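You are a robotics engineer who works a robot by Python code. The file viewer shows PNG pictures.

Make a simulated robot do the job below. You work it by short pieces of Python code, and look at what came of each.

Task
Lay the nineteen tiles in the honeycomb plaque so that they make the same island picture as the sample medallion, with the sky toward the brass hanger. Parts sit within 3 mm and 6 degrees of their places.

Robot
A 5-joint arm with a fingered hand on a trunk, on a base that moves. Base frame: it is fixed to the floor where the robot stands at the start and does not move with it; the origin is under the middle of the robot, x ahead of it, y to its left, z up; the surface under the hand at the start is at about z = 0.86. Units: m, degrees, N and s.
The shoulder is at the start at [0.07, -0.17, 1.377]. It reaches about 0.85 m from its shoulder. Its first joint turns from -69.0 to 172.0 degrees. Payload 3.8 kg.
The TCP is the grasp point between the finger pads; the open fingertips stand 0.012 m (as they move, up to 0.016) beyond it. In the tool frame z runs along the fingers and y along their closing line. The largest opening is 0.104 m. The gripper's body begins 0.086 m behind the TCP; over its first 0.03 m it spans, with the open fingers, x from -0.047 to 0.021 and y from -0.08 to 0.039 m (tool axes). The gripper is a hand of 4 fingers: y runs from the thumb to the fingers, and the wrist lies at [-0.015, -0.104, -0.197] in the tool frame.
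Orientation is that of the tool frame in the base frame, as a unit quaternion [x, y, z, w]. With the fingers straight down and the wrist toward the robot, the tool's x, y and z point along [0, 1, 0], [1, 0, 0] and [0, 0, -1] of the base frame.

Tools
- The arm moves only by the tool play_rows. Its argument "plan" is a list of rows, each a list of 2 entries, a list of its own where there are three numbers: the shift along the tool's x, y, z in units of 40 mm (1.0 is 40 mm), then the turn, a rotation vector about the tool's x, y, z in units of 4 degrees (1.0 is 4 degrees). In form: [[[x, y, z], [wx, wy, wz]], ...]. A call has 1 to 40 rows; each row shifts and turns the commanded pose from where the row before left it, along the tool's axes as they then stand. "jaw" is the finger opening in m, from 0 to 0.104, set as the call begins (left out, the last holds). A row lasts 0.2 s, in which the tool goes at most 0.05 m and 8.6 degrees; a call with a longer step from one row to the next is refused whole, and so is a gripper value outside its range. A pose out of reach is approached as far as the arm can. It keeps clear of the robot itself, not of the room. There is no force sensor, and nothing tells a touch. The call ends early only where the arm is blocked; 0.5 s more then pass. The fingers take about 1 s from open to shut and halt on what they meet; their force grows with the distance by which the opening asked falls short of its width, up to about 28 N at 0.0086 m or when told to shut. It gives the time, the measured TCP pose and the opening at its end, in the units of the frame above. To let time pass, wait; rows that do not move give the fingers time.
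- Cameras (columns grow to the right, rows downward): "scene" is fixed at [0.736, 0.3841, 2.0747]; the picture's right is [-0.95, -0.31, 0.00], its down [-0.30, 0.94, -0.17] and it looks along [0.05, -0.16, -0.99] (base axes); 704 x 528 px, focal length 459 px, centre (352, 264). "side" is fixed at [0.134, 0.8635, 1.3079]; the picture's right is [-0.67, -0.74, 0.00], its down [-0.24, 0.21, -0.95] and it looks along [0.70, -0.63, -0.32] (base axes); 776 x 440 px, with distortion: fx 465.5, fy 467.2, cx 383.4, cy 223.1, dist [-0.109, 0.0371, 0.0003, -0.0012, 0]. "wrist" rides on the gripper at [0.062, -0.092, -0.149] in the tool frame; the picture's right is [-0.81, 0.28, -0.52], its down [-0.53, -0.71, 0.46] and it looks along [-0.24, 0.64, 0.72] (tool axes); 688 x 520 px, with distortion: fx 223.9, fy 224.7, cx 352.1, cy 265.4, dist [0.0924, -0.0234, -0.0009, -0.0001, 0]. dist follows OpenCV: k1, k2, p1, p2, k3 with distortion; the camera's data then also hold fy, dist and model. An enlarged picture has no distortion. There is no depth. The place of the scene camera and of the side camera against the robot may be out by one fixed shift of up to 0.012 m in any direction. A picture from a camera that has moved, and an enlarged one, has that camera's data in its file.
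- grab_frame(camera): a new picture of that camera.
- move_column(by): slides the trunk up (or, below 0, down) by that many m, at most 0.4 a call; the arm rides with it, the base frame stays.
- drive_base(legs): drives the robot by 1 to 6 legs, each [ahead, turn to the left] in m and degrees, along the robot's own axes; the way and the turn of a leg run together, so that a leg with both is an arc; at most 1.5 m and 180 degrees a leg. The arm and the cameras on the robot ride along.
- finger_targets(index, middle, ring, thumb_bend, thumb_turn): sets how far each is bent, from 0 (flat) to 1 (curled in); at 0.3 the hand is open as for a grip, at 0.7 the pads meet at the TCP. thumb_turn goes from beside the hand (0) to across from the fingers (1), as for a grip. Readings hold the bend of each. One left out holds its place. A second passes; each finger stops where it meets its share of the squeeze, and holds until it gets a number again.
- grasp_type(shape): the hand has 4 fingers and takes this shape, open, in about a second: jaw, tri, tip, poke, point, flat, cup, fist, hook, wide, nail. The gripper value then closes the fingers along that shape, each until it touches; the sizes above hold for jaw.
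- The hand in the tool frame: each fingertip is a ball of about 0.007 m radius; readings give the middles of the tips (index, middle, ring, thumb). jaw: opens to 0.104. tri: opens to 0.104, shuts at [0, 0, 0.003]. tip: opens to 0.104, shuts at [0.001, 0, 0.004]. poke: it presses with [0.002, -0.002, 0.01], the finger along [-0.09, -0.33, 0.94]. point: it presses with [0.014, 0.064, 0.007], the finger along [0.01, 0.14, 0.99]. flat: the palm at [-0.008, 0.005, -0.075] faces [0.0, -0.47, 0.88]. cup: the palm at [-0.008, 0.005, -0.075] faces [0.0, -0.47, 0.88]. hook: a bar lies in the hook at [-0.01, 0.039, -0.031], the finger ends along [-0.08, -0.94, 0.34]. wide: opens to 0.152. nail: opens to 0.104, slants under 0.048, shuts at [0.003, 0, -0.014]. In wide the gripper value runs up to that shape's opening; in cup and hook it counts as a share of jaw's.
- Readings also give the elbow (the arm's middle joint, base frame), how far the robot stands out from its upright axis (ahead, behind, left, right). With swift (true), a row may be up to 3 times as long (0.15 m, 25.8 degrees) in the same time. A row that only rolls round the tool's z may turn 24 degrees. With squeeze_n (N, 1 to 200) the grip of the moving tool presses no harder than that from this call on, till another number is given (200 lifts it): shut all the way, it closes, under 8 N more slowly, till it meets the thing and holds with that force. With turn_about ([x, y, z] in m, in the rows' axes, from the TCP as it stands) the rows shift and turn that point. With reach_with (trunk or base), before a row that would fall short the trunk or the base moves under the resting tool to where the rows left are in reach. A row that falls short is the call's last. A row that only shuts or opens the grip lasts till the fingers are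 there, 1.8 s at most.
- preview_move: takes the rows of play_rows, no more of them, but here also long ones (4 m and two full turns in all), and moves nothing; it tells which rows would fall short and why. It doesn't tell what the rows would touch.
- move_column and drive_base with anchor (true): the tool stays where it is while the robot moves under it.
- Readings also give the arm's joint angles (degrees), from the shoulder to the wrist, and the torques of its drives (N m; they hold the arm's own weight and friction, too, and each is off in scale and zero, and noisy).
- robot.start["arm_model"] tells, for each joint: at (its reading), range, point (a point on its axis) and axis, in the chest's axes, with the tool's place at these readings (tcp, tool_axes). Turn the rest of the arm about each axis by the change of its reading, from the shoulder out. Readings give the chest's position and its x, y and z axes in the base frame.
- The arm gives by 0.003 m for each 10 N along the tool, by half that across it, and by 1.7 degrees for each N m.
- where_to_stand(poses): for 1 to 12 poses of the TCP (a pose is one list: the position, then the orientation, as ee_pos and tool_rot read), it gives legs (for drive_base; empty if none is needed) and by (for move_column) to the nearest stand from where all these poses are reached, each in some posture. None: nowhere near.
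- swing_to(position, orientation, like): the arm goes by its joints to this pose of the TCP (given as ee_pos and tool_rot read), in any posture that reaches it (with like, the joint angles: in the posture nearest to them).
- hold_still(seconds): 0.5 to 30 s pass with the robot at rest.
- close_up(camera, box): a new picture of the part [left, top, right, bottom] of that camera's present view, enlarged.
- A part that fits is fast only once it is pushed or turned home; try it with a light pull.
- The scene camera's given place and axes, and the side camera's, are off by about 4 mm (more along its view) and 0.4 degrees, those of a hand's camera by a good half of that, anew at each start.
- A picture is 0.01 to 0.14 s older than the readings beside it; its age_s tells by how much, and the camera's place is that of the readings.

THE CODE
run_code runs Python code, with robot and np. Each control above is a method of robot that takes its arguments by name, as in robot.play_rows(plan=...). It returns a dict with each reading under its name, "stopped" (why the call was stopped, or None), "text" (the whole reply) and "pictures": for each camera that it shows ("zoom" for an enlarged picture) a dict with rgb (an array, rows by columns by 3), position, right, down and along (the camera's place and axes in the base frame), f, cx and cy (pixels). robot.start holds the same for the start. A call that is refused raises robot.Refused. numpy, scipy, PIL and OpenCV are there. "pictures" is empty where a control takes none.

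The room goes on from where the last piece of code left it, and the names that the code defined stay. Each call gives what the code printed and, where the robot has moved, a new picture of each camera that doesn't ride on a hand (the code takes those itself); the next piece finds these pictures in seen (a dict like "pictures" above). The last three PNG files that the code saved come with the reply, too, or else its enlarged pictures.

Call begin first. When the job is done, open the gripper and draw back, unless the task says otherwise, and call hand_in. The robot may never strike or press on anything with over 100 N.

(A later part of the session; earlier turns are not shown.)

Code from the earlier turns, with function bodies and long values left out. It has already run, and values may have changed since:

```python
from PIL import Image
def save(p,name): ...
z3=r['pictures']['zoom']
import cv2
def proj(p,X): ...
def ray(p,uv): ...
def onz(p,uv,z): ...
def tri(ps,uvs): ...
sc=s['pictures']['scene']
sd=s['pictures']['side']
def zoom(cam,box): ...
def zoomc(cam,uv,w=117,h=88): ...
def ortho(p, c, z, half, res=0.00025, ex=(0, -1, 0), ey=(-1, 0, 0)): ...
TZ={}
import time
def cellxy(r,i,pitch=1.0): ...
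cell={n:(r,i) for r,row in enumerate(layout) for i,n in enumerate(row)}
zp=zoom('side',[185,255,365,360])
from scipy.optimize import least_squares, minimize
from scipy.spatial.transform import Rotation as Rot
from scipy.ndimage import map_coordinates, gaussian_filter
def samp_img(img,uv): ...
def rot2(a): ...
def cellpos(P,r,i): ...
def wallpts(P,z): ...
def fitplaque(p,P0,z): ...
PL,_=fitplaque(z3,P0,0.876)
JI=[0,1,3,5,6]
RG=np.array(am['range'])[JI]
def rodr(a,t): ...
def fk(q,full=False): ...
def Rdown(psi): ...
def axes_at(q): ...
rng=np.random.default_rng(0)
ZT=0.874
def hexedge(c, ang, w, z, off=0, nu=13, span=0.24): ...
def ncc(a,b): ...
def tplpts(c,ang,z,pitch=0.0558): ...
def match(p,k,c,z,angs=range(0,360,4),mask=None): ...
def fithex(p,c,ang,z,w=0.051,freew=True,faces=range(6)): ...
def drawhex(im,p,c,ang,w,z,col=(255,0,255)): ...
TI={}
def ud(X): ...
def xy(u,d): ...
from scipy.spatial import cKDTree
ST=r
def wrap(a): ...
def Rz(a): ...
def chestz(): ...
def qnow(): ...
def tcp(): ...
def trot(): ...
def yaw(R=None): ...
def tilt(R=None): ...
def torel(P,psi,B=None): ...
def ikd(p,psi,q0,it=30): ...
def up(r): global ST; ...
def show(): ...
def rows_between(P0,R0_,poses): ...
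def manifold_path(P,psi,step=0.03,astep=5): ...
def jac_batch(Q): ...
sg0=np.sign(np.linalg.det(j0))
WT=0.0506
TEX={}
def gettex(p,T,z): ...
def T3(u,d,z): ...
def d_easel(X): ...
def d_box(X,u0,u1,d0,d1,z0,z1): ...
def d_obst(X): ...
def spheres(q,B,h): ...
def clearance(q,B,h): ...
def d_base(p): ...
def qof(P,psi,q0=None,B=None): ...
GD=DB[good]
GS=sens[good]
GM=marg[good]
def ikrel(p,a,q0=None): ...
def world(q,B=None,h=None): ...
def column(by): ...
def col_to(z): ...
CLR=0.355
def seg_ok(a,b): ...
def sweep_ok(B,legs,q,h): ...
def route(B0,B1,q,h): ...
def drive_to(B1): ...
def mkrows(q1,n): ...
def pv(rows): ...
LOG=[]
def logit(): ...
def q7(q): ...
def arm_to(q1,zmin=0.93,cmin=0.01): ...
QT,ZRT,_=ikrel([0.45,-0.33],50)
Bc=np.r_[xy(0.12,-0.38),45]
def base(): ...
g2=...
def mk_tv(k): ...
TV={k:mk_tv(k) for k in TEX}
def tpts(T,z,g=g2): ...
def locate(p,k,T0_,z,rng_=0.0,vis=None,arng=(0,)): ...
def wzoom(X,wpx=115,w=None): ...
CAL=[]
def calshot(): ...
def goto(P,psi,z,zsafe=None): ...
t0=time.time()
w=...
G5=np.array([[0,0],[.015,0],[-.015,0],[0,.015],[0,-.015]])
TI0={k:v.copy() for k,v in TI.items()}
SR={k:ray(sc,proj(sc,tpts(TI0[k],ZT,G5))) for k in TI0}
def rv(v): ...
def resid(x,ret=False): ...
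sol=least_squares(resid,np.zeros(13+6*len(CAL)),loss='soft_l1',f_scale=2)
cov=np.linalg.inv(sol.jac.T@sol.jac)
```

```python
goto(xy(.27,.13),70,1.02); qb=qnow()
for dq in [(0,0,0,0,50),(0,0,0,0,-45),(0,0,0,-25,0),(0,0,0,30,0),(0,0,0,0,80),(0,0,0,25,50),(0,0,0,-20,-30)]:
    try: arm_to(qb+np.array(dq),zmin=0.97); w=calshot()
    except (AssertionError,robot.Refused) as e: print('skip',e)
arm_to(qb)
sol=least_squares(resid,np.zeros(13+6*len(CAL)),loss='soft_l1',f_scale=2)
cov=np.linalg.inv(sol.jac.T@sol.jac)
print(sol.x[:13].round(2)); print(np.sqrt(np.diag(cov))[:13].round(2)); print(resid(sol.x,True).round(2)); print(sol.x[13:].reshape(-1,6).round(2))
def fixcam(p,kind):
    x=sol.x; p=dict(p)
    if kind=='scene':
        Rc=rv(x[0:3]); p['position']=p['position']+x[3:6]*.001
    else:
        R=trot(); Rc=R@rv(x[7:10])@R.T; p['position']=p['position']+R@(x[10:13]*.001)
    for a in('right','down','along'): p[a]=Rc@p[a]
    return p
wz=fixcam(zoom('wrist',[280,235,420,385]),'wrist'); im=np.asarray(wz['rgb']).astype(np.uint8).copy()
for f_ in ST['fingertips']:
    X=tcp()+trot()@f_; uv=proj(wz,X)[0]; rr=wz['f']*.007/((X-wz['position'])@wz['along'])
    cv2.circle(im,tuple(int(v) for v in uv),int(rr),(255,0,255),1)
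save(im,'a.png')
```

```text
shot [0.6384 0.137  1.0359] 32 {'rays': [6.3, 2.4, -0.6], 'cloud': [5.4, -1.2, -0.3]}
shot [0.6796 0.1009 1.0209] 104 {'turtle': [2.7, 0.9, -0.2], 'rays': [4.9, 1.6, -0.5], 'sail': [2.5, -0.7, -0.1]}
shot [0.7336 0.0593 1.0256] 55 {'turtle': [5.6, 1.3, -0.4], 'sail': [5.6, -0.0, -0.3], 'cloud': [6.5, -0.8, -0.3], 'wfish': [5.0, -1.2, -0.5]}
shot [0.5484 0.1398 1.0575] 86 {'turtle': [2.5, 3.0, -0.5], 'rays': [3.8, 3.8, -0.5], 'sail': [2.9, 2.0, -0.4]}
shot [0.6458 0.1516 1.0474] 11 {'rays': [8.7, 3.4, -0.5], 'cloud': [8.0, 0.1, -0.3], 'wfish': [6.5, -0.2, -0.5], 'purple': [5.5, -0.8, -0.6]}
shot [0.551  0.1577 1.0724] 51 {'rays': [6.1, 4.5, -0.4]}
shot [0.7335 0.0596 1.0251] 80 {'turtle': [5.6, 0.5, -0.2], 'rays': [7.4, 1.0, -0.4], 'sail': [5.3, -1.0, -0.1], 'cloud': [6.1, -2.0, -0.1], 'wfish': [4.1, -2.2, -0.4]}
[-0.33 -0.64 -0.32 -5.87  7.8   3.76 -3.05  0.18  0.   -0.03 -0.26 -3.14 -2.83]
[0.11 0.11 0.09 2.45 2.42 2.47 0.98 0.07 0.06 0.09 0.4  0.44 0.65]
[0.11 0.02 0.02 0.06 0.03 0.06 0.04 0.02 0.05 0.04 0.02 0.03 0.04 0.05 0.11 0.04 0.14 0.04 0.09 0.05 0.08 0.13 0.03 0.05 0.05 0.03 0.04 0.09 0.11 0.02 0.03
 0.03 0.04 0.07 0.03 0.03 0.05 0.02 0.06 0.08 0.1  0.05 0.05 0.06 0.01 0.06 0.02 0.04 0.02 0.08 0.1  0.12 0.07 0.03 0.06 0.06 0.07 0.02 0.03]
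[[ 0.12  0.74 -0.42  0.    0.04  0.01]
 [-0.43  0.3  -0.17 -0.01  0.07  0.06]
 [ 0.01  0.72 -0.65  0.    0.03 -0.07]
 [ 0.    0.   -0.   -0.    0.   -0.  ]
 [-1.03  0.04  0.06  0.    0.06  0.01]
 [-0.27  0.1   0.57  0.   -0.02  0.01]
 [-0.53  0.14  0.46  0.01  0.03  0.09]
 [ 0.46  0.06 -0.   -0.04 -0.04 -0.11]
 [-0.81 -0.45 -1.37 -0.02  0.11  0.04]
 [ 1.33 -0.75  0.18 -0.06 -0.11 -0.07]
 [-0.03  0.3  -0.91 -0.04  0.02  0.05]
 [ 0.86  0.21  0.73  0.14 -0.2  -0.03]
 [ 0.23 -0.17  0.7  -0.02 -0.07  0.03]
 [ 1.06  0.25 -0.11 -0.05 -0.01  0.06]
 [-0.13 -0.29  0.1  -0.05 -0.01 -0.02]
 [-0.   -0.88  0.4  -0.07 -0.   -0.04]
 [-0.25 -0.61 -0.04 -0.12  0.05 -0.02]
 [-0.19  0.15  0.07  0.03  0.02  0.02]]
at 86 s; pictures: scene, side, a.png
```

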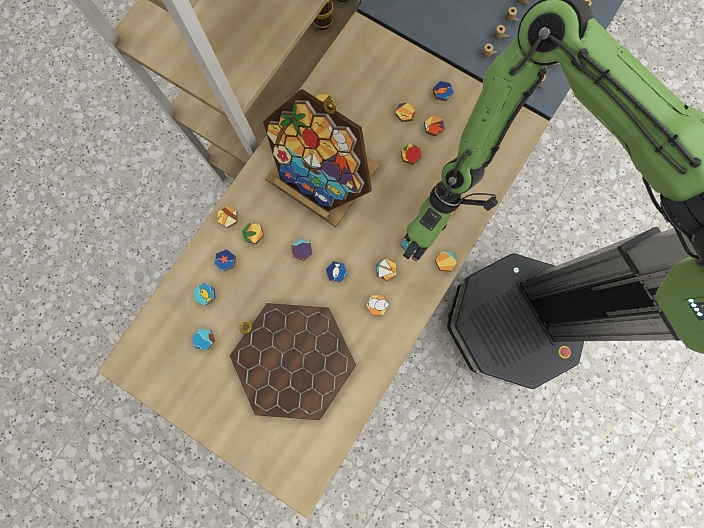

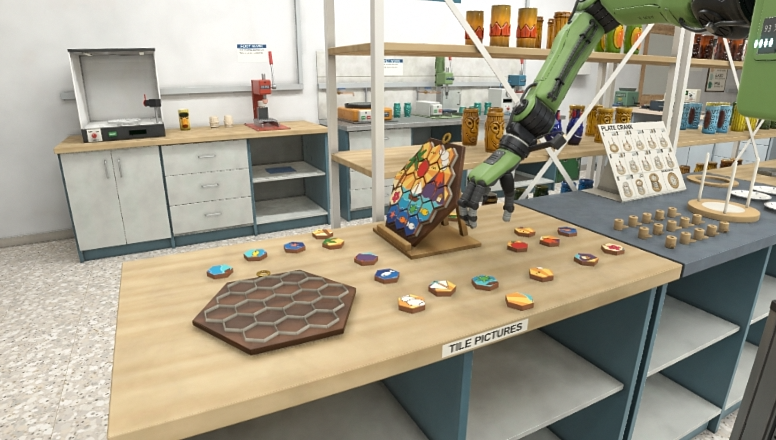

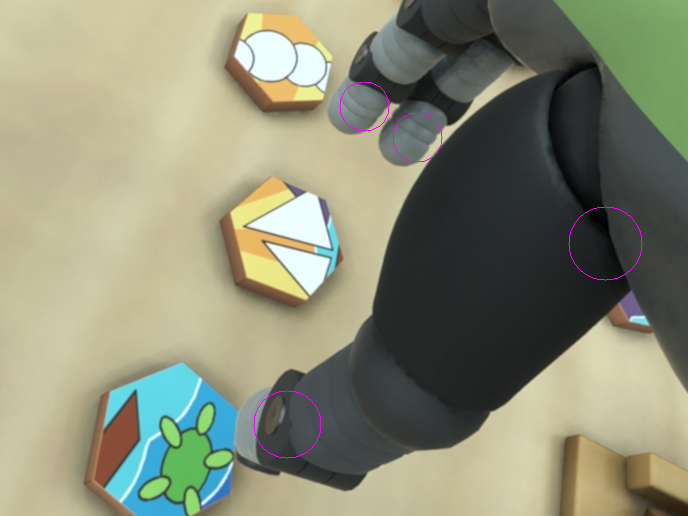

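```python
ZT0=0.874; ZT=ZT0+sol.x[6]*.001
for k in TI:
    T,n=locate(fixcam(TZ[k],'scene'),k,np.r_[onz(fixcam(sc,'scene'),proj(sc,np.r_[TI0[k][:2],ZT0]),ZT)[0,:2],TI0[k][2]],ZT); TI[k]=T
print(ZT,{k:((TI[k]-TI0[k])*[1000,1000,1]).round(1).tolist() for k in('sea','ofish','rays','trunk')})
# side camera calibration on tiles
sobs={}
for k in TI:
    X=np.r_[TI[k][:2],ZT]; z=zoomc('side',proj(sd,X)[0],130,74)
    T,n=locate(z,k,TI[k],ZT,0.021)
    if n>0.9: sobs[k]=ray(z,proj(z,np.r_[T[:2],ZT]))[0]
def rs(x):
    o=[x[:3]/.5,x[3:]/10]
    for k,d in sobs.items():
        v=np.r_[TI[k][:2],ZT]-sd['position']-x[3:]*.001; o.append(np.cross(v,rv(x[:3])@d)*1000/.2)
    return np.concatenate(o)
ss=least_squares(rs,np.zeros(6),loss='soft_l1'); print(len(sobs),ss.x.round(2),np.abs(rs(ss.x)[6:]*.2).mean())
def fixside(p):
    p=dict(p); p['position']=p['position']+ss.x[3:]*.001
    for a in('right','down','along'): p[a]=rv(ss.x[:3])@p[a]
    return p
def tipsov(p):
    im=np.asarray(p['rgb']).astype(np.uint8).copy()
    for f_ in ST['fingertips']:
        X=tcp()+trot()@f_; uv=proj(p,X)[0]-.5; rr=p['f']*.007/((X-p['position'])@p['along'])
        cv2.circle(im,tuple(int(v*16) for v in uv),int(rr*16),(255,0,255),1,cv2.LINE_AA,4)
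    return im
goto(xy(.34,.07),60,0.90); show()
a=tipsov(fixside(zoomc('side',proj(sd,tcp()+[0,0,.015])[0],130,74))); save(a,'a.png')
b=tipsov(fixcam(zoomc('scene',proj(sc,tcp())[0]),'scene')); save(b,'b.png')
c=tipsov(fixcam(zoom('wrist',[280,235,420,385]),'wrist')); save(c,'c.png'); print(ST['fingertips'])
```

```text
0.8709503287140788 {'sea': [11.2, -0.3, -0.1], 'ofish': [3.0, -5.8, -0.4], 'rays': [4.9, 0.2, -0.5], 'trunk': [10.9, -4.0, -0.4]}
18 [-0.14 -0.36  0.09 -6.15  6.09 -2.06] 0.058635592697721964
t 90.0 tcp [0.6125 0.1944 0.8999] yaw 60.1 tilt [0.2 0.2] q [-48.2 122.5 131.6 -30.8 110.8] h 1.229 B [ 0.1286      0.0962     44.95948538] open 0.0701
[[0.0087, 0.0409, 0.0038], [-0.0089, 0.042, 0.0038], [-0.0252, -0.0069, -0.0545], [0.0006, -0.0438, 0.0036]]
at 90 s; pictures: scene, side, a.png, b.png, c.png
```

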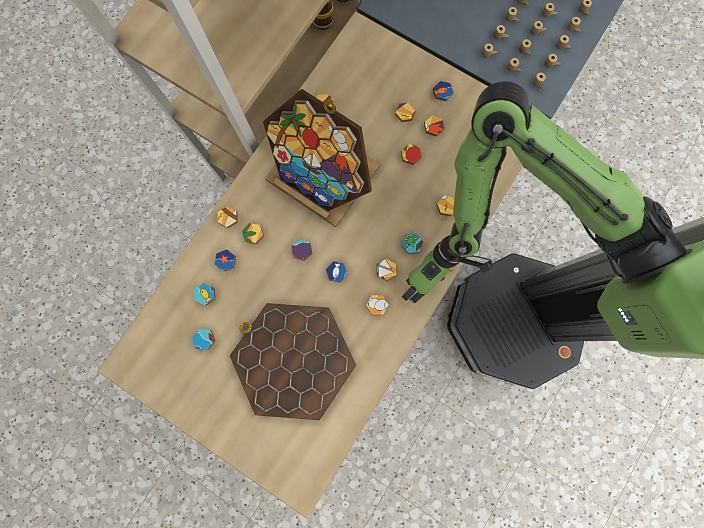

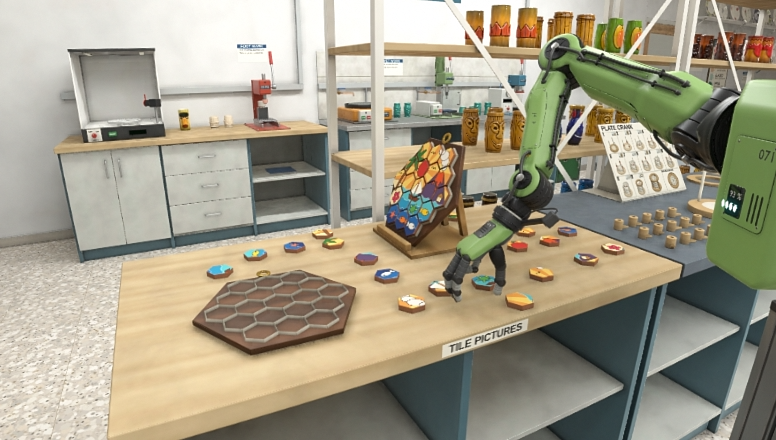

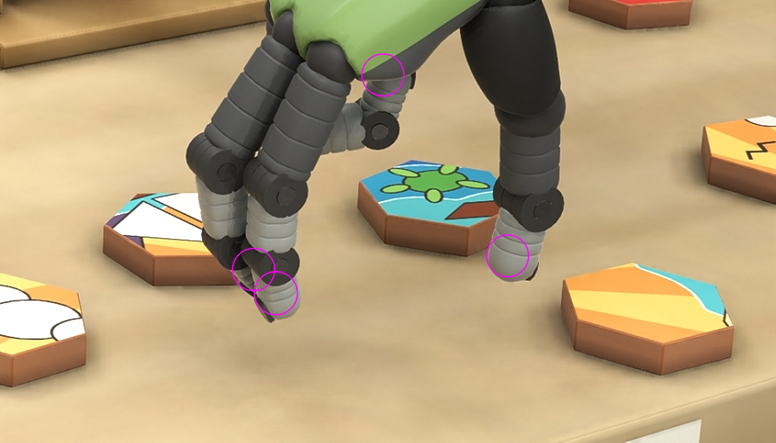

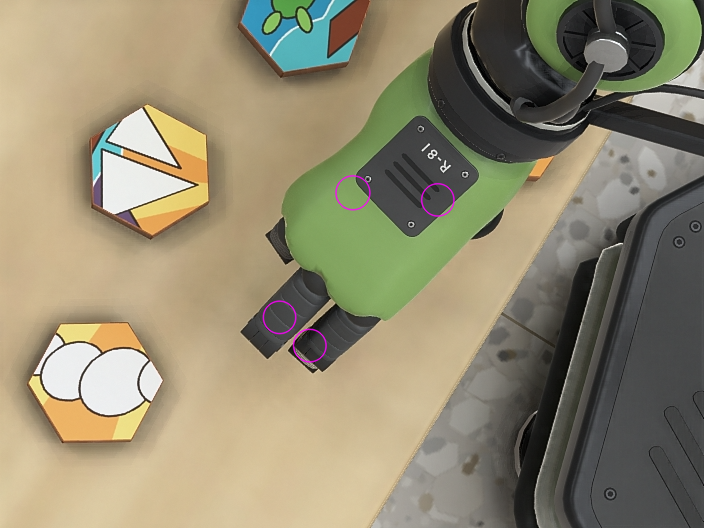

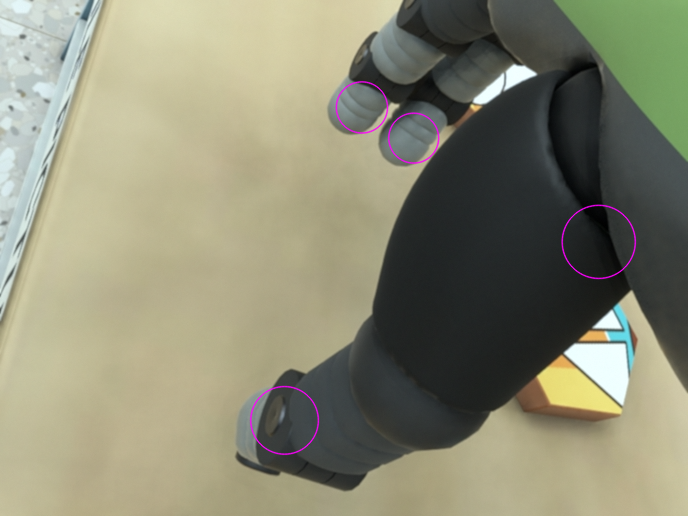

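```python
def jaw(o,n=2,**kw): up(robot.play_rows(plan=[[[0,0,0],[0,0,0]]]*n,jaw=float(o),**kw))
jaw(0.056); print(ST['fingertips'])
col_to(0.878)
for i in range(8):
    print(tcp(),ST['chest position'][2],ST['trunk travel left (down, up)'][1],ST['joint torques'],ST['fingertips'][0],ST['fingertips'][3],qnow())
    if i==6: save(tipsov(fixside(zoomc('side',proj(sd,tcp()+[0,0,.015])[0],130,74))),'a.png')
    column(-0.001)
print(tcp(),ST['chest position'][2],ST['trunk travel left (down, up)'][1],ST['joint torques'],ST['fingertips'][0],ST['fingertips'][3],qnow())
save(tipsov(fixside(zoomc('side',proj(sd,tcp()+[0,0,.015])[0],130,74))),'b.png')
column(0.03)
```

```text
[[0.0095, 0.0341, 0.0041], [-0.0083, 0.0355, 0.0039], [-0.0252, -0.0069, -0.0545], [0.0002, -0.0358, 0.0029]]
[0.6111 0.1942 0.877 ] 1.2063 0.28 [9.96, 7.16, -0.45, 0.66, 0.03, -0.28, 0.08] [0.0095, 0.0341, 0.0041] [0.0005, -0.035, 0.0032] [-48.2 122.6 131.7 -30.8 110.9]
[0.613  0.1941 0.8765] 1.2066 0.281 [8.8, 6.25, -0.82, 0.46, 0.07, -0.23, 0.08] [0.0095, 0.0341, 0.0041] [0.0005, -0.035, 0.0032] [-48.2 122.5 131.6 -30.8 110.8]
[0.6122 0.1928 0.8759] 1.2066 0.282 [8.92, 7.44, -0.47, 0.33, -0.03, -0.14, 0.09] [0.0095, 0.0341, 0.0041] [0.0005, -0.035, 0.0032] [-48.3 122.5 131.5 -30.6 110.8]
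[0.6119 0.1925 0.8747] 1.2054 0.283 [9.06, 7.28, -0.44, 0.37, -0.01, -0.12, 0.11] [0.0095, 0.0341, 0.0041] [0.0005, -0.035, 0.0032] [-48.3 122.4 131.4 -30.6 110.7]
[0.611  0.1921 0.8725] 1.2031 0.284 [9.75, 7.49, -0.48, 0.91, 0.04, -0.35, 0.12] [0.0095, 0.0341, 0.0041] [0.0005, -0.035, 0.0032] [-48.2 122.5 131.6 -30.8 110.8]
[0.6112 0.1919 0.872 ] 1.2032 0.285 [8.87, 7.24, -0.81, 0.67, 0.01, -0.18, 0.09] [0.0095, 0.0341, 0.0041] [0.0005, -0.035, 0.0032] [-48.3 122.5 131.5 -30.6 110.8]
[0.6117 0.1924 0.8725] 1.2031 0.286 [9.25, 7.42, -0.45, 0.98, -0.01, -0.19, 0.11] [0.0095, 0.0341, 0.0041] [0.0005, -0.035, 0.0032] [-48.2 122.3 131.6 -30.7 110.7]
[0.6115 0.1922 0.8724] 1.2033 0.287 [7.58, 6.42, -0.83, 1.13, 0.02, 0.02, 0.02] [0.0095, 0.0341, 0.0041] [0.0005, -0.035, 0.0032] [-48.2 122.3 131.6 -30.9 110.6]
[0.6119 0.1941 0.8718] 1.1988 0.288 [6.3, 6.3, -0.73, 1.56, 0.03, 0.4, 0.12] [0.0095, 0.0341, 0.0041] [0.0, -0.0367, 0.0031] [-48.  122.9 131.7 -31.  111.2]
at 97 s; pictures: scene, side, a.png, b.png
```

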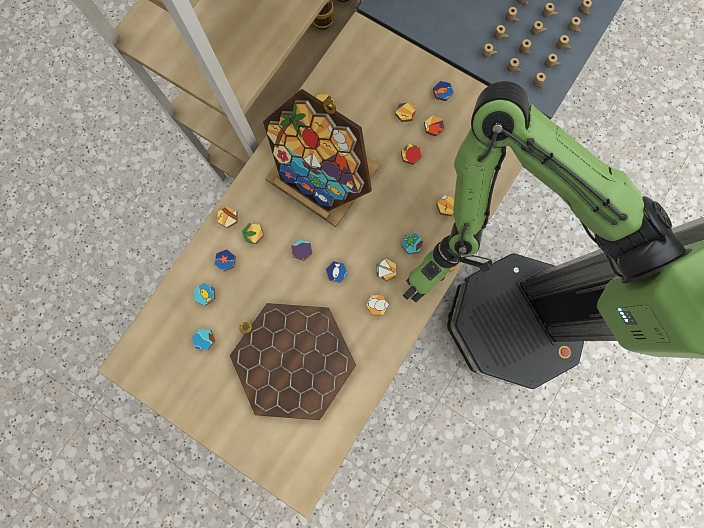

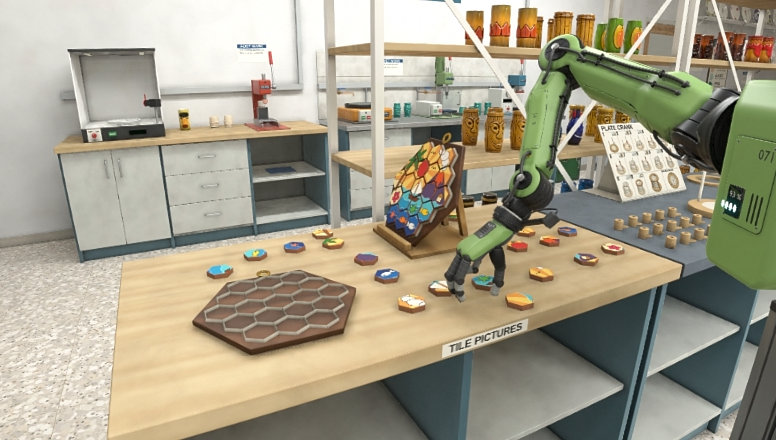

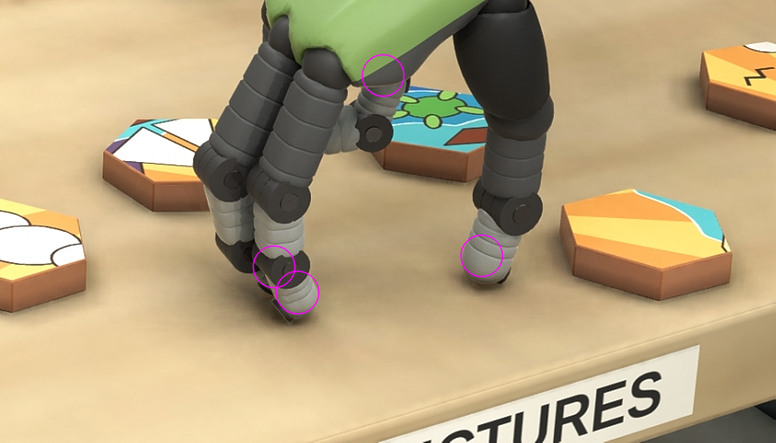

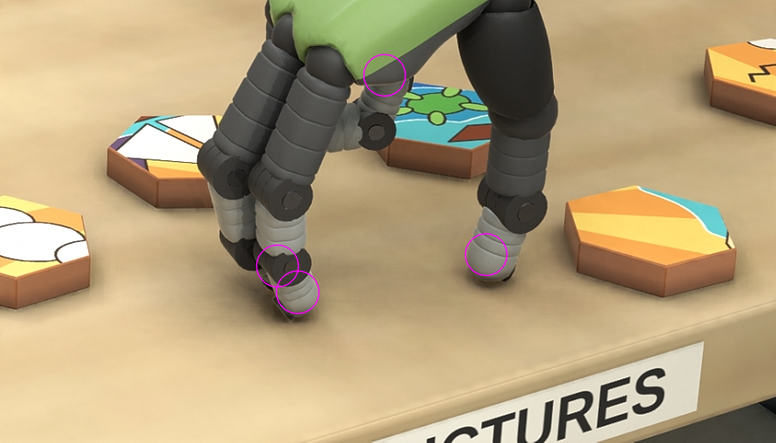

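```python
jaw(0.05)
goto(xy(.36,.05),75,0.885)
HBOX=[200,170,500,397]
hm=zoom('wrist',HBOX); save(hm,'b.png')
column(0.15)
z3c=fixcam(z3,'scene'); zpc=fixside(zp)
for a,b in [((245,50),(499,60)),((480,67),(730,133)),((582,284),(679,304)),((445,490),(291,394)),((202,472),(45,277)),((106,247),(194,116))]:
    print(tri([z3c,zpc],[a,b])[0].round(4))
c=onz(z3c,(343,269),0.877)[0]
PL,_=fitplaque(z3c,[c[0],c[1],PL[2],PL[3]],0.876); print(PL)
sel=(GS<17)&(GM>10)&(GD[:,2]>-0.50)&(GD[:,2]<-0.2)
idx=np.where(sel)[0]; idx=rng.choice(idx,25000,replace=False); CD=GD[idx]; CS=GS[idx]
def stands(P,psi,z,side='any',B0=None,nbest=1,cmin=0.025,cd=None,cs=None):
    cd=CD if cd is None else cd; cs=CS if cs is None else cs
    hd=psi-cd[:,3]; c_,s_=np.cos(np.radians(hd)),np.sin(np.radians(hd))
    pos=np.c_[P[0]-(c_*cd[:,0]-s_*cd[:,1]),P[1]-(s_*cd[:,0]+c_*cd[:,1])]; U=ud(pos); db=d_base(pos)
    ok=(db>CLR+.005)&(U[:,0]>-.65)&(U[:,0]<1.6)&(U[:,1]>-.8)&(U[:,1]<1.35)&((U[:,1]<.5)|(U[:,0]>.8))
    if side=='front': ok&=U[:,1]<-0.3
    cost=cs/10+np.maximum(0,.39-db)*8
    if B0 is not None: cost=cost+np.linalg.norm(pos-B0[:2],axis=1)*.6+abs(wrap(hd-B0[2]))/300
    o=[]
    for i in np.where(ok)[0][np.argsort(cost[ok])][:300]:
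        B=np.r_[pos[i],wrap(hd[i])]
        if min(clearance(cd[i,4:9],B,zz-cd[i,2]) for zz in (z,z+.06,z+.12))>cmin:
            o.append((cost[i],B,cd[i]))
            if len(o)>=nbest: break
    return o
for k in TI:
    turn=wrap(PL[2]-TI[k][2]); C=cellpos(PL,*cell[k]); line=f'{k:7s} {turn:5.0f} '
    for j in range(6):
        pp=wrap(PL[2]+30+60*j); a=stands(TI[k],pp-turn,.873); b=stands(C,pp,.89)
        f=lambda o:'--' if not o else ('F' if ud(o[0][1])[1]<-.3 else 'B' if ud(o[0][1])[1]>.9 else 'L')+'%.0f'%(o[0][0]*10)
        fa=stands(TI[k],pp-turn,.873,'front'); fb=stands(C,pp,.89,'front')
        line+=f'| {pp:4.0f} {f(fa or a):3s} {f(fb or b):3s}'
    print(line)
```

```text
[0.9877 0.3576 0.8722]
[0.8275 0.3197 0.8726]
[0.7152 0.4389 0.8706]
[0.7626 0.5955 0.8718]
[0.9218 0.634  0.8709]
[1.0345 0.5145 0.8714]
[  0.87447729   0.47667374 -16.70041886   0.05604906]
ofish    -141 |   13 --  F9 |   73 --  F9 |  133 F16 F9 | -167 F16 L16| -107 F10 F16|  -47 F10 F15
birdR    -102 |   13 --  F10|   73 --  F9 |  133 --  F18| -167 F16 L16| -107 F13 F16|  -47 F10 F16
volc      -13 |   13 F10 F10|   73 F9  F9 |  133 --  F18| -167 --  L16| -107 F16 F16|  -47 F18 F16
flower     31 |   13 F10 F9 |   73 F9  F9 |  133 F9  F10| -167 F12 L16| -107 --  F16|  -47 F16 F16
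sun       105 |   13 --  F10|   73 F18 F9 |  133 --  B16| -167 F9  B15| -107 --  F16|  -47 --  F16
hut       128 |   13 F16 F10|   73 F16 F9 |  133 F9  F12| -167 F9  L16| -107 F9  F16|  -47 --  F16
birdT     -23 |   13 F9  F10|   73 F9  F10|  133 F10 B16| -167 --  L16| -107 F16 F16|  -47 F10 F17
turtle   -164 |   13 --  F10|   73 F16 F9 |  133 F16 F10| -167 F10 L16| -107 F9  F16|  -47 F9  F16
rays      -89 |   13 F9  F10|   73 F9  F9 |  133 --  F13| -167 F16 B14| -107 F10 F16|  -47 F9  F16
sail      175 |   13 --  F10|   73 F16 F9 |  133 F16 F12| -167 F9  L16| -107 F9  F16|  -47 F10 F16
cloud    -156 |   13 F15 F10|   73 F18 F10|  133 F16 B16| -167 F10 L16| -107 F9  F17|  -47 F9  F17
wfish     158 |   13 --  F9 |   73 F16 F9 |  133 F15 F9 | -167 F9  L16| -107 F9  F16|  -47 --  F14
purple   -136 |   13 --  F10|   73 --  F9 |  133 F16 F12| -167 --  L16| -107 F11 F16|  -47 F19 F16
leaf       96 |   13 B9  F10|   73 B11 F10|  133 --  B16| -167 --  B15| -107 B16 F16|  -47 B14 F17
trunk      -7 |   13 --  F10|   73 --  F9 |  133 B16 F13| -167 --  B13| -107 B9  F16|  -47 B9  F16
star     -117 |   13 B16 F9 |   73 L16 F9 |  133 B9  F9 | -167 B9  L16| -107 --  F16|  -47 --  F15
yfish     -71 |   13 --  F10|   73 B16 F9 |  133 B13 F10| -167 B9  L16| -107 B9  F16|  -47 L13 F16
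sea        92 |   13 B9  F10|   73 L9  F9 |  133 L10 F10| -167 --  L16| -107 B16 F16|  -47 B10 F16
at 105 s; pictures: scene, side, b.png
```

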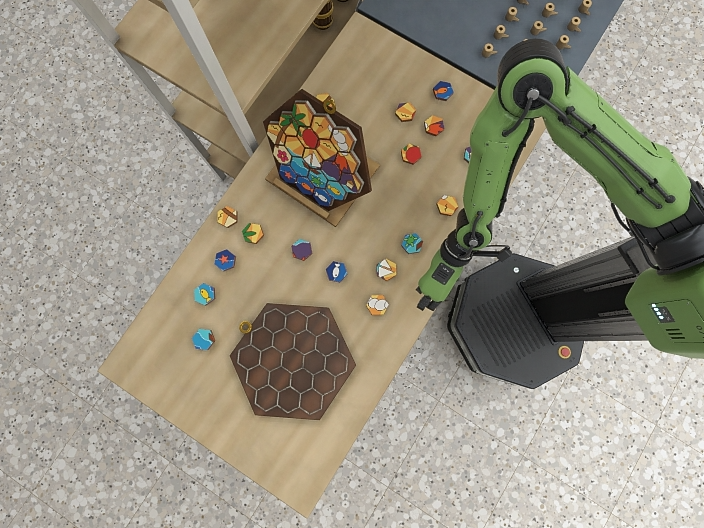

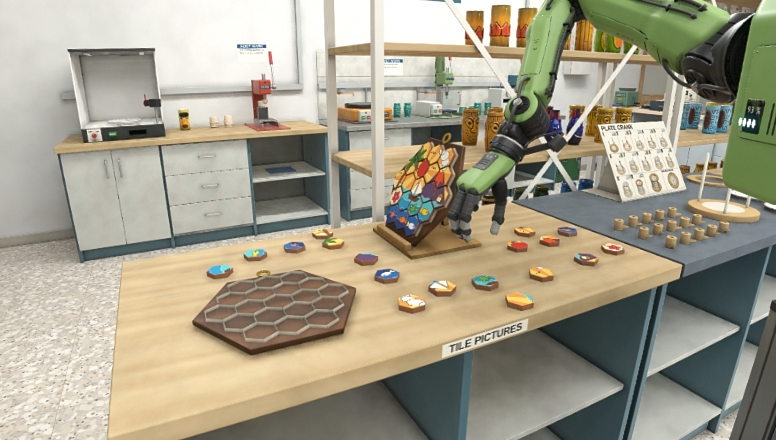

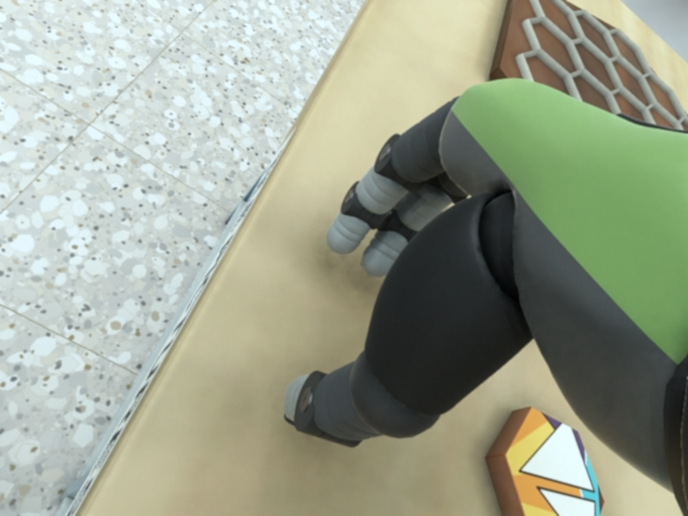

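```python
ZT=0.871; ZP=0.871; WT=0.051; PL[3]=0.05603
for k in TI:
    TEX[k]=gettex(fixcam(TZ[k],'scene'),TI[k],ZT)
g2=np.array([(u,v) for u in np.arange(-.025,.0251,.0007) for v in np.arange(-.029,.0291,.0007) if max(abs(u),abs(.5*u+.866*v),abs(.5*u-.866*v))<WT/2-.0008])
TV={k:mk_tv(k) for k in TEX}
beta=wrap(GD[:,3]-np.degrees(np.arctan2(GD[:,1],GD[:,0])))
main=(beta>5)&(beta<165)&(GD[:,8]>-10)&(GD[:,4]<0)
print(main.mean(),GD[main,4:9].min(0),GD[main,4:9].max(0))
KT=cKDTree(np.c_[GD[:,:2],GD[:,3]*0.004]+np.where(main,0,100)[:,None])
sel=main&(GS<17)&(GM>9)&(GD[:,2]>-0.51)&(GD[:,2]<-0.2)
idx=np.where(sel)[0]; print(len(idx)); CD=GD[idx]; CS=GS[idx]
poly=np.array([(2000,300),(688,140),(590,115),(525,78),(480,82),(455,98),(400,132),(378,155),(375,168),(350,185),(340,215),(326,235),(332,250),(350,252),(370,228),(378,232),(361,260),(370,276),(388,274),(372,310),(364,352),(355,364),(325,373),(300,372),(285,390),(284,418),(300,432),(350,448),(365,438),(400,438),(440,415),(490,380),(535,338),(560,385),(600,440),(660,485),(688,516),(800,900),(2000,900)],np.int32)
HM=np.zeros((900,2000),np.uint8); cv2.fillPoly(HM,[poly],1); HD=cv2.distanceTransform(1-HM,cv2.DIST_L2,5)
def handdist(p,X):
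    d=X-p['position']; zz=d@p['along']; u=d@p['right']/zz*hm['f']+hm['cx']; v=d@p['down']/zz*hm['f']+hm['cy']
    return map_coordinates(HD,[v,u],order=0,mode='nearest')
def wcam(): return fixcam(robot.grab_frame(camera='wrist')['pictures']['wrist'],'wrist')
def wz_at(X,wpx=115,w=None):
    z=wzoom(X,wpx,w or wcam()); return None if z is None else fixcam(z,'wrist')
def tile_X(T,G):  # T = x,y,ang,z,rx,ry
    L=np.c_[G[:,:2]@rot2(T[2]-90).T,G[:,2] if G.shape[1]>2 else np.zeros(len(G))]
    return L@rv([T[4],T[5],0]).T+[T[0],T[1],T[3]]
EI=hexedge((0,0),90,WT,0,-.0005,25,.26); EO=hexedge((0,0),90,WT,0,.0005,25,.26)
def fit6(p,k,T,sig=(3,3,5,1.5,1,1),margin=10,free=(0,1,2,3,4,5),hand=True):
    T=np.array(T,float); img0=np.asarray(p['rgb']).astype(float); S6=np.array([.001,.001,1,.001,1,1]); free=list(free); x=np.zeros(6)
    for sg in (2.5,1.2):
        img=gaussian_filter(img0,(sg,sg,0)); Tc=T+x*S6
        m=handdist(p,tile_X(Tc,g2))>margin if hand else np.ones(len(g2),bool); me=handdist(p,tile_X(Tc,EO))>margin if hand else np.ones(len(EO),bool)
        G=np.vstack([g2[m],EI[me,:2],EO[me,:2]]); n1=m.sum(); n2=me.sum(); tv=TV[k][m]
        def parts(v):
            a=samp_img(img,proj(p,tile_X(T+v*S6,G)))
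            return ncc(a[:n1],tv),np.sqrt(np.linalg.norm(a[n1:n1+n2]-a[n1+n2:],axis=1)).mean()
        def f(y):
            v=x.copy(); v[free]=y; a,b=parts(v)
            return -a-0.02*b+0.0006*((v/np.array(sig))**2).sum()
        y0=x[free]; st=np.array([.6,.6,1.2,.6,1,1])[free]
        for rep in range(2):
            y0=minimize(f,y0,method='Nelder-Mead',options=dict(initial_simplex=y0+np.vstack([np.zeros(len(free)),np.diag(st)]),xatol=.03,fatol=1e-5,maxfev=500)).x; st=-st*.7
        x[free]=y0
    return T+x*S6,parts(x)[0],m.mean()
def ov6(p,T,im=None,col=(255,0,255)):
    im=np.asarray(p['rgb']).astype(np.uint8).copy() if im is None else im
    V=np.array([[*(rot2(90+60*j)@[WT/np.sqrt(3),0]),0] for j in range(6)])
    for dz_ in (0,-.012):
        uv=proj(p,tile_X(T,V+[0,0,dz_]))-.5; cv2.polylines(im,[(uv*16).astype(np.int32)],True,col if dz_==0 else (0,255,255),1,cv2.LINE_AA,4)
    return im
def nudge(dxy,dpsi=0,dtilt=None):
    # small move on the reachable surface; returns the change of TCP height that goes with it
    q=qnow(); P,R=world(q); J=jac_batch(q[None])[0][0]; Rb=Rz(base()[2])
    w=np.radians(np.r_[(0,0) if dtilt is None else dtilt,dpsi])
    P1=P[:2]+dxy; R1=Rot.from_rotvec(w).as_matrix()@R; q1=q.copy()
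    for _ in range(6):
        Pq,Rq=world(q1); J=jac_batch(q1[None])[0][0]
        e=np.r_[Rb.T@np.r_[P1-Pq[:2],0],Rb.T@Rot.from_matrix(R1@Rq.T).as_rotvec()]
        q1=q1+np.degrees(np.linalg.solve(J[[0,1,3,4,5]],e[[0,1,3,4,5]]))
    n=int(max(1,np.ceil(abs(q1-q).max()/3))); assert n<10,(q1-q)
    poses=[world(q+(q1-q)*t) for t in np.linspace(0,1,n+1)[1:]]; dz_=poses[-1][0][2]-P[2]
    if dz_<-0.004: column(-dz_)
    for off in (0,1.5,-1.5,3,-3):
        rows=rows_between(P,R,[(a+[0,0,off/1000],b) for a,b in poses])
        if pv(rows)[0]: break
    else: raise RuntimeError('nudge out of reach')
    if off: print('nudge off',off)
    up(robot.play_rows(plan=rows+[[[0,0,0],[0,0,0]]]))
    return dz_ if dz_>=-0.004 else 0
def reach_ok(P,psi,z,B=None):
    B=base() if B is None else B
    q,zr,ok=qof(P,psi,B=B)
    if not ok or not(-.52<zr<-.19) or np.minimum(q-RG[:,0],RG[:,1]-q).min()<7: return False
    J=jac_batch(q[None])[0][0][[0,1,3,4,5]]; Ji=np.linalg.inv(J)
    s_=np.degrees(np.sqrt((Ji[:,:2]**2).sum()*1e-4+(Ji[:,2:]**2).sum()*np.radians(3)**2))
    return s_<18 and np.sign(np.linalg.det(J))==sg0 and q[0]<0 and min(clearance(q,B,zz-zr) for zz in(z,z+.06,z+.12))>.015
def transit():
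    column(0.5); arm_to(QT)
def approach(P,psi,z,side='any',zsafe=0.96):
    if not reach_ok(P,psi,z):
        o=stands(P,psi,z,side,base()); assert o,'no stand'
        transit(); drive_to(o[0][1])
        if not reach_ok(P,psi,z): print('stand marginal')
    q,zr,ok=qof(P,psi); assert ok
    q0=qnow(); path=[q0+(q-q0)*t for t in np.linspace(0,1,16)]; h=chestz()
    while h<1.484 and not all(fk(a)[0][2]+h>zsafe and clearance(a,base(),h)>0.02 for a in path): h+=0.01
    if h>chestz(): column(h-chestz())
    arm_to(q); col_to(z)
def hover(k,psi,side='any'):
    if abs(ST['opening']-.066)>.004: jaw(0.066)
    approach(TI[k],psi,0.915,side)
    p=wz_at(np.r_[TI[k][:2],ZT]); vis=handdist(p,tpts(TI[k],ZT))>45
    T,n=locate(p,k,TI[k],ZT,0.006,vis)
    T6,n,fr=fit6(p,k,np.r_[T,ZT,0,0],sig=(9,9,9,2,1,1),margin=28,free=(0,1,2,3))
    print(k,'hover: tile-map',((T6[:4]-np.r_[TI[k],ZT])*[1000,1000,1,1000]).round(1),'ncc %.3f vis %.2f'%(n,fr),'tool err',((T6[:2]-tcp()[:2])*1000).round(1),'yaw err %.1f'%wrap(psi+T6[2]-TI[k][2]-yaw()),'tilt',tilt().round(1))
    return p,T6,n
k='rays'; pp=PL[2]+30; psi=pp-wrap(PL[2]-TI[k][2]); print(psi,reach_ok(TI[k],psi,.873))
p,T6,n=hover(k,psi); save(ov6(p,T6),'a.png'); show()
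```

```text
0.9815433539972627 [-59.99989955  55.00335845   8.00031425 -60.27526285  31.56798013] [-22.41321368 140.99986388 137.9919505   97.5186487  148.44545703]
55290
102.29620344944814 False
drove; err [-0.  0.] 0.8
Traceback (most recent call last):
  File "code25", line 95, in <module>
    p,T6,n=hover(k,psi); save(ov6(p,T6),'a.png'); show()
           ~~~~~^^^^^^^
  File "code25", line 90, in hover
    T,n=locate(p,k,TI[k],ZT,0.006,vis)
        ~~~~~~^^^^^^^^^^^^^^^^^^^^^^^^
  File "code19", line 11, in locate
    G=g2[m]; tv=TV[k][m]
      ~~^^^
IndexError: boolean index did not match indexed array along axis 0; size of axis is 4330 but size of corresponding boolean axis is 4242
at 121 s; pictures: scene, side, 315_zoom.png
```

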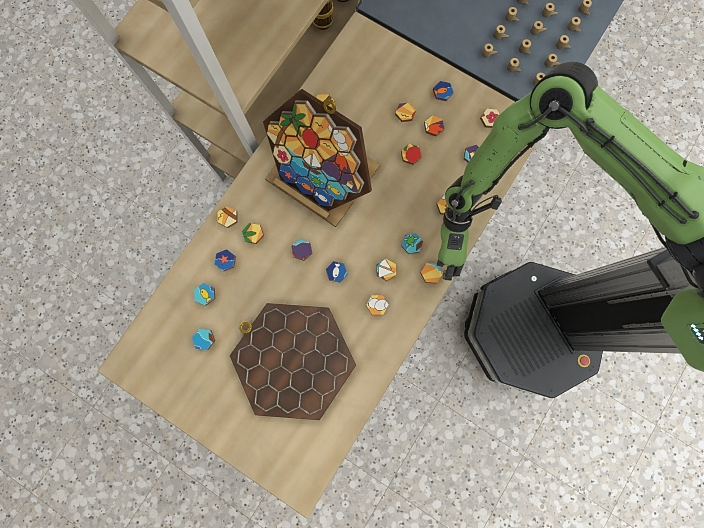

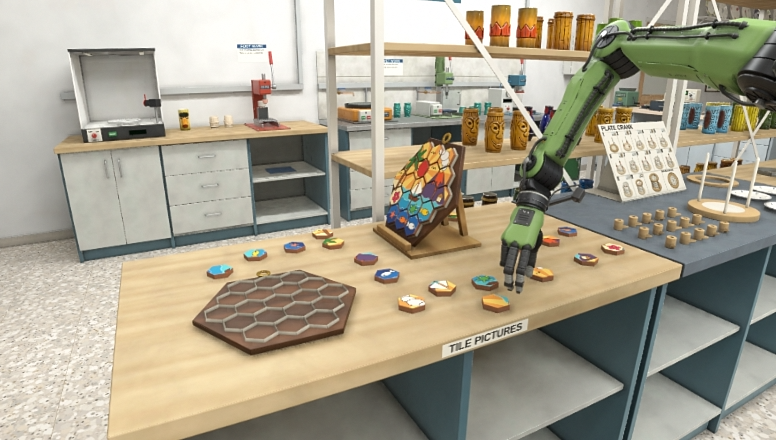

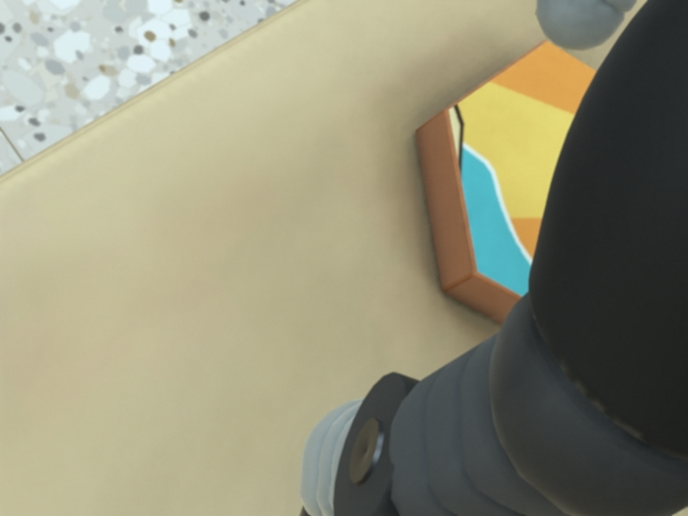

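```python
import os
print([f for f in sorted(os.listdir('.')) if 'zoom' not in f][-40:])
def tpts(T,z,g=None):
    g=g2 if g is None else g
    return np.c_[np.array(T[:2])+g@rot2(T[2]-90).T,np.full(len(g),z)]
def szoom(X): return fixcam(zoomc('scene',proj(fixcam(sc,'scene'),X)[0]),'scene')
for k in TI:
    p=szoom(np.r_[TI[k][:2],ZT]); T,n=locate(p,k,TI[k],ZT,0.003); print(k,((T-TI[k])*[1000,1000,1]).round(1),round(n,3))
show()
p=fixside(zoomc('side',(496,295),130,74)); save(p,'a.png')
c=onz(fixside(sd),(496,300),ZT)[0]; c1,a1,n1,_=match(p,'rays',c,ZT); T,n=locate(p,'rays',np.r_[c1,a1],ZT,.006); print(T,n,TI['rays'])
save(szoom(np.r_[T[:2],ZT]),'b.png')
```

```text
['.link', '.mark', '.new', '.shown', 'a.png', 'b.png', 'c.png', 'now.json', 'pics', 'printed.txt']
ofish [-0. -0. -0.] 0.992
birdR [0. 0. 0.] 0.987
volc [-0. -0. -0.] 0.989
flower [ 0.1 -0.  -0.1] 0.762
sun [-0.   0.   0.1] 0.988
hut [ 0.1 -0.1 -0. ] 0.636
birdT [ 0.  -0.5  3. ] 0.178
turtle [ 0. -0.  0.] 0.986
rays [  0.  -15.9  30.2] 0.246
sail [-0. -0.  0.] 0.98
cloud [-0.  0. -0.] 0.98
wfish [ 0. -0. -0.] 0.992
purple [-0.  0. -0.] 0.993
leaf [-0. -0.  0.] 0.995
trunk [0. 0. 0.] 0.988
star [ 0. -0. -0.] 0.991
yfish [ 0. -0.  0.] 0.991
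sea [ 0. -0.  0.] 0.995
t 120.9 tcp [0.5677 0.1078 0.9164] yaw 102.1 tilt [-0.   0.1] q [-57.3 107.  101.7  20.1  59.3] h 1.327 B [ 0.05        0.1097     45.51857301] open 0.0651
[ 0.59474703  0.14947067 73.17358372] 0.9568842791874035 [ 0.56653663  0.10625719 72.29620345]
at 121 s; pictures: a.png, b.png
```

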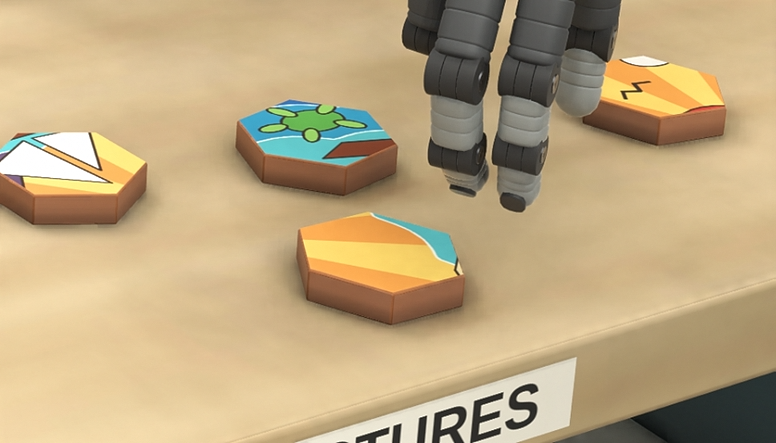

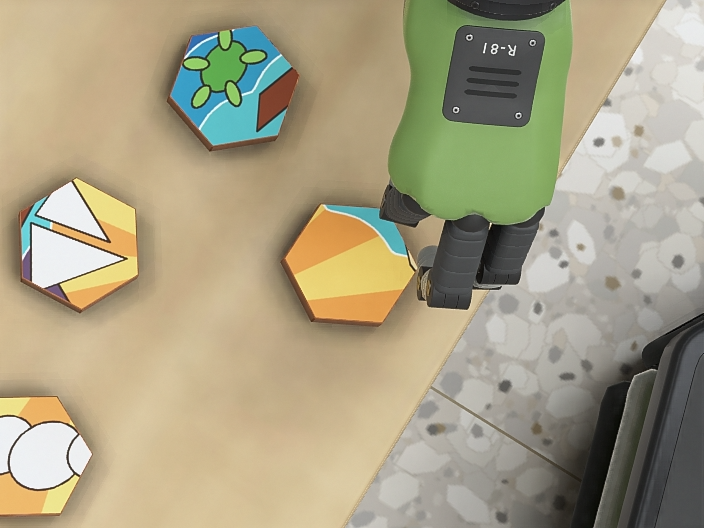

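```python
fs=sorted(os.listdir('pics')); sides=[f for f in fs if 'side' in f]; print(sides[-8:])
sides=sorted(sides,key=lambda f:int(f.split('_')[0]))[-4:]
save(np.vstack([cv2.resize(np.array(Image.open('pics/'+f).convert('RGB'))[240:330,380:620],None,fx=3,fy=3,interpolation=cv2.INTER_CUBIC) for f in sides]),'a.png'); print(sides)
```

```text
['284_side.json', '284_side.png', '298_side.json', '298_side.png', '305_side.json', '305_side.png', '316_side.json', '316_side.png']
Traceback (most recent call last):
  File "code27", line 4, in <module>
    save(np.vstack([cv2.resize(np.array(Image.open('pics/'+f).convert('RGB'))[240:330,380:620],None,fx=3,fy=3,interpolation=cv2.INTER_CUBIC) for f in sides]),'a.png'); print(sides)
                                        ~~~~~~~~~~^^^^^^^^^^^
PIL.UnidentifiedImageError: cannot identify image file 'pics/305_side.json'
at 121 s; pictures: none, as the robot has not moved
```

```python
sides=sorted([f for f in fs if f.endswith('side.png')],key=lambda f:int(f.split('_')[0]))[-4:]
save(np.vstack([cv2.resize(np.array(Image.open('pics/'+f).convert('RGB'))[240:330,380:620],None,fx=3,fy=3,interpolation=cv2.INTER_CUBIC) for f in sides]),'a.png'); print(sides)
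for l in LOG[-4:]: print(l[0],l[1],l[3],l[4])
```

```text
['284_side.png', '298_side.png', '305_side.png', '316_side.png']
[-48.2 122.4 131.7 -31.  110.7] [0.6112 0.1931 1.0987] [ 0.1286      0.0974     44.95948538] 1.428
[-43.3 126.8 130.8 -18.9 103.9] [0.5971 0.2159 0.997 ] [ 0.1277      0.0964     44.95948538] 1.299
[-45.9 120.8 105.4  17.1  81.6] [0.6813 0.1813 1.1701] [ 0.1285      0.0968     44.95948538] 1.486
[-57.2 106.8 101.8  20.1  59.2] [0.5665 0.1075 1.0747] [ 0.0493      0.1095     45.51857301] 1.486
at 121 s; pictures: a.png
```

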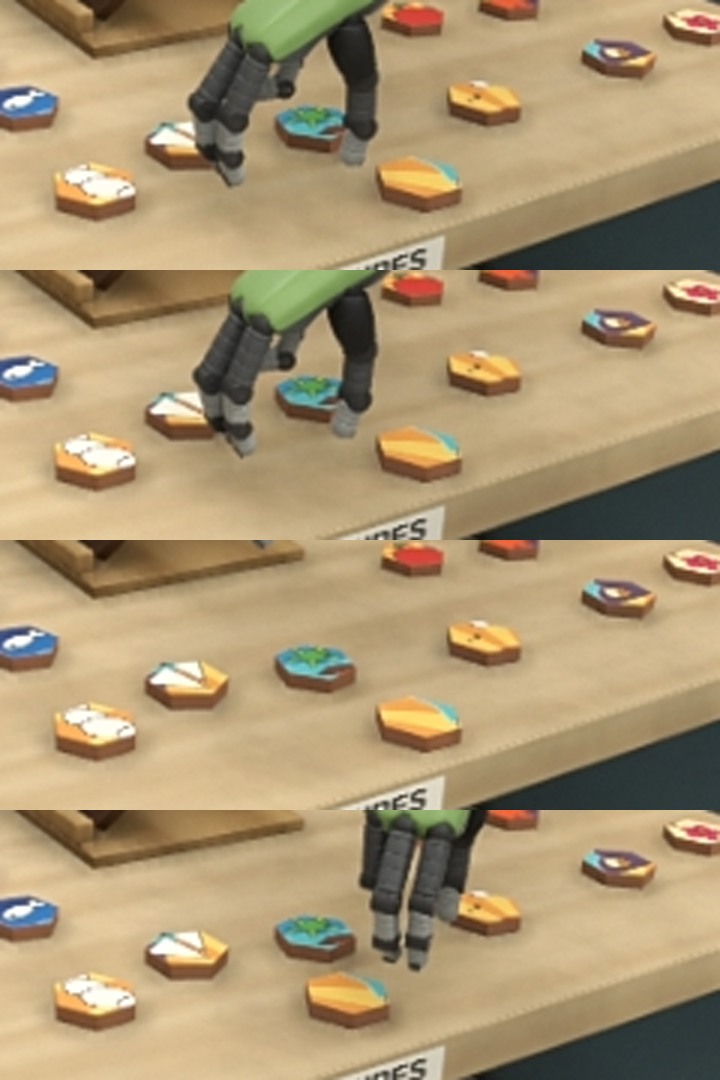

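```python
TI['rays']=locate(szoom(np.r_[T[:2],ZT]),'rays',T,ZT,.004)[0]; print(TI['rays'])
p,T6,n=hover('rays',pp-wrap(PL[2]-TI['rays'][2])); save(ov6(p,T6),'a.png'); show()
```

```text
[ 0.59506894  0.14926711 73.34269706]
rays hover: tile-map [-1.5  0.7 -0.3  0. ] ncc 0.974 vis 0.61 tool err [-1.2  0.9] yaw err -0.0 tilt [0.1 0.1]
t 124.8 tcp [0.5948 0.1491 0.9157] yaw 103.1 tilt [0.1 0.1] q [-52.2 114.8 100.3  23.7  67.6] h 1.279 B [ 0.0495      0.1086     45.51857301] open 0.0651
at 125 s; pictures: scene, side, a.png
```

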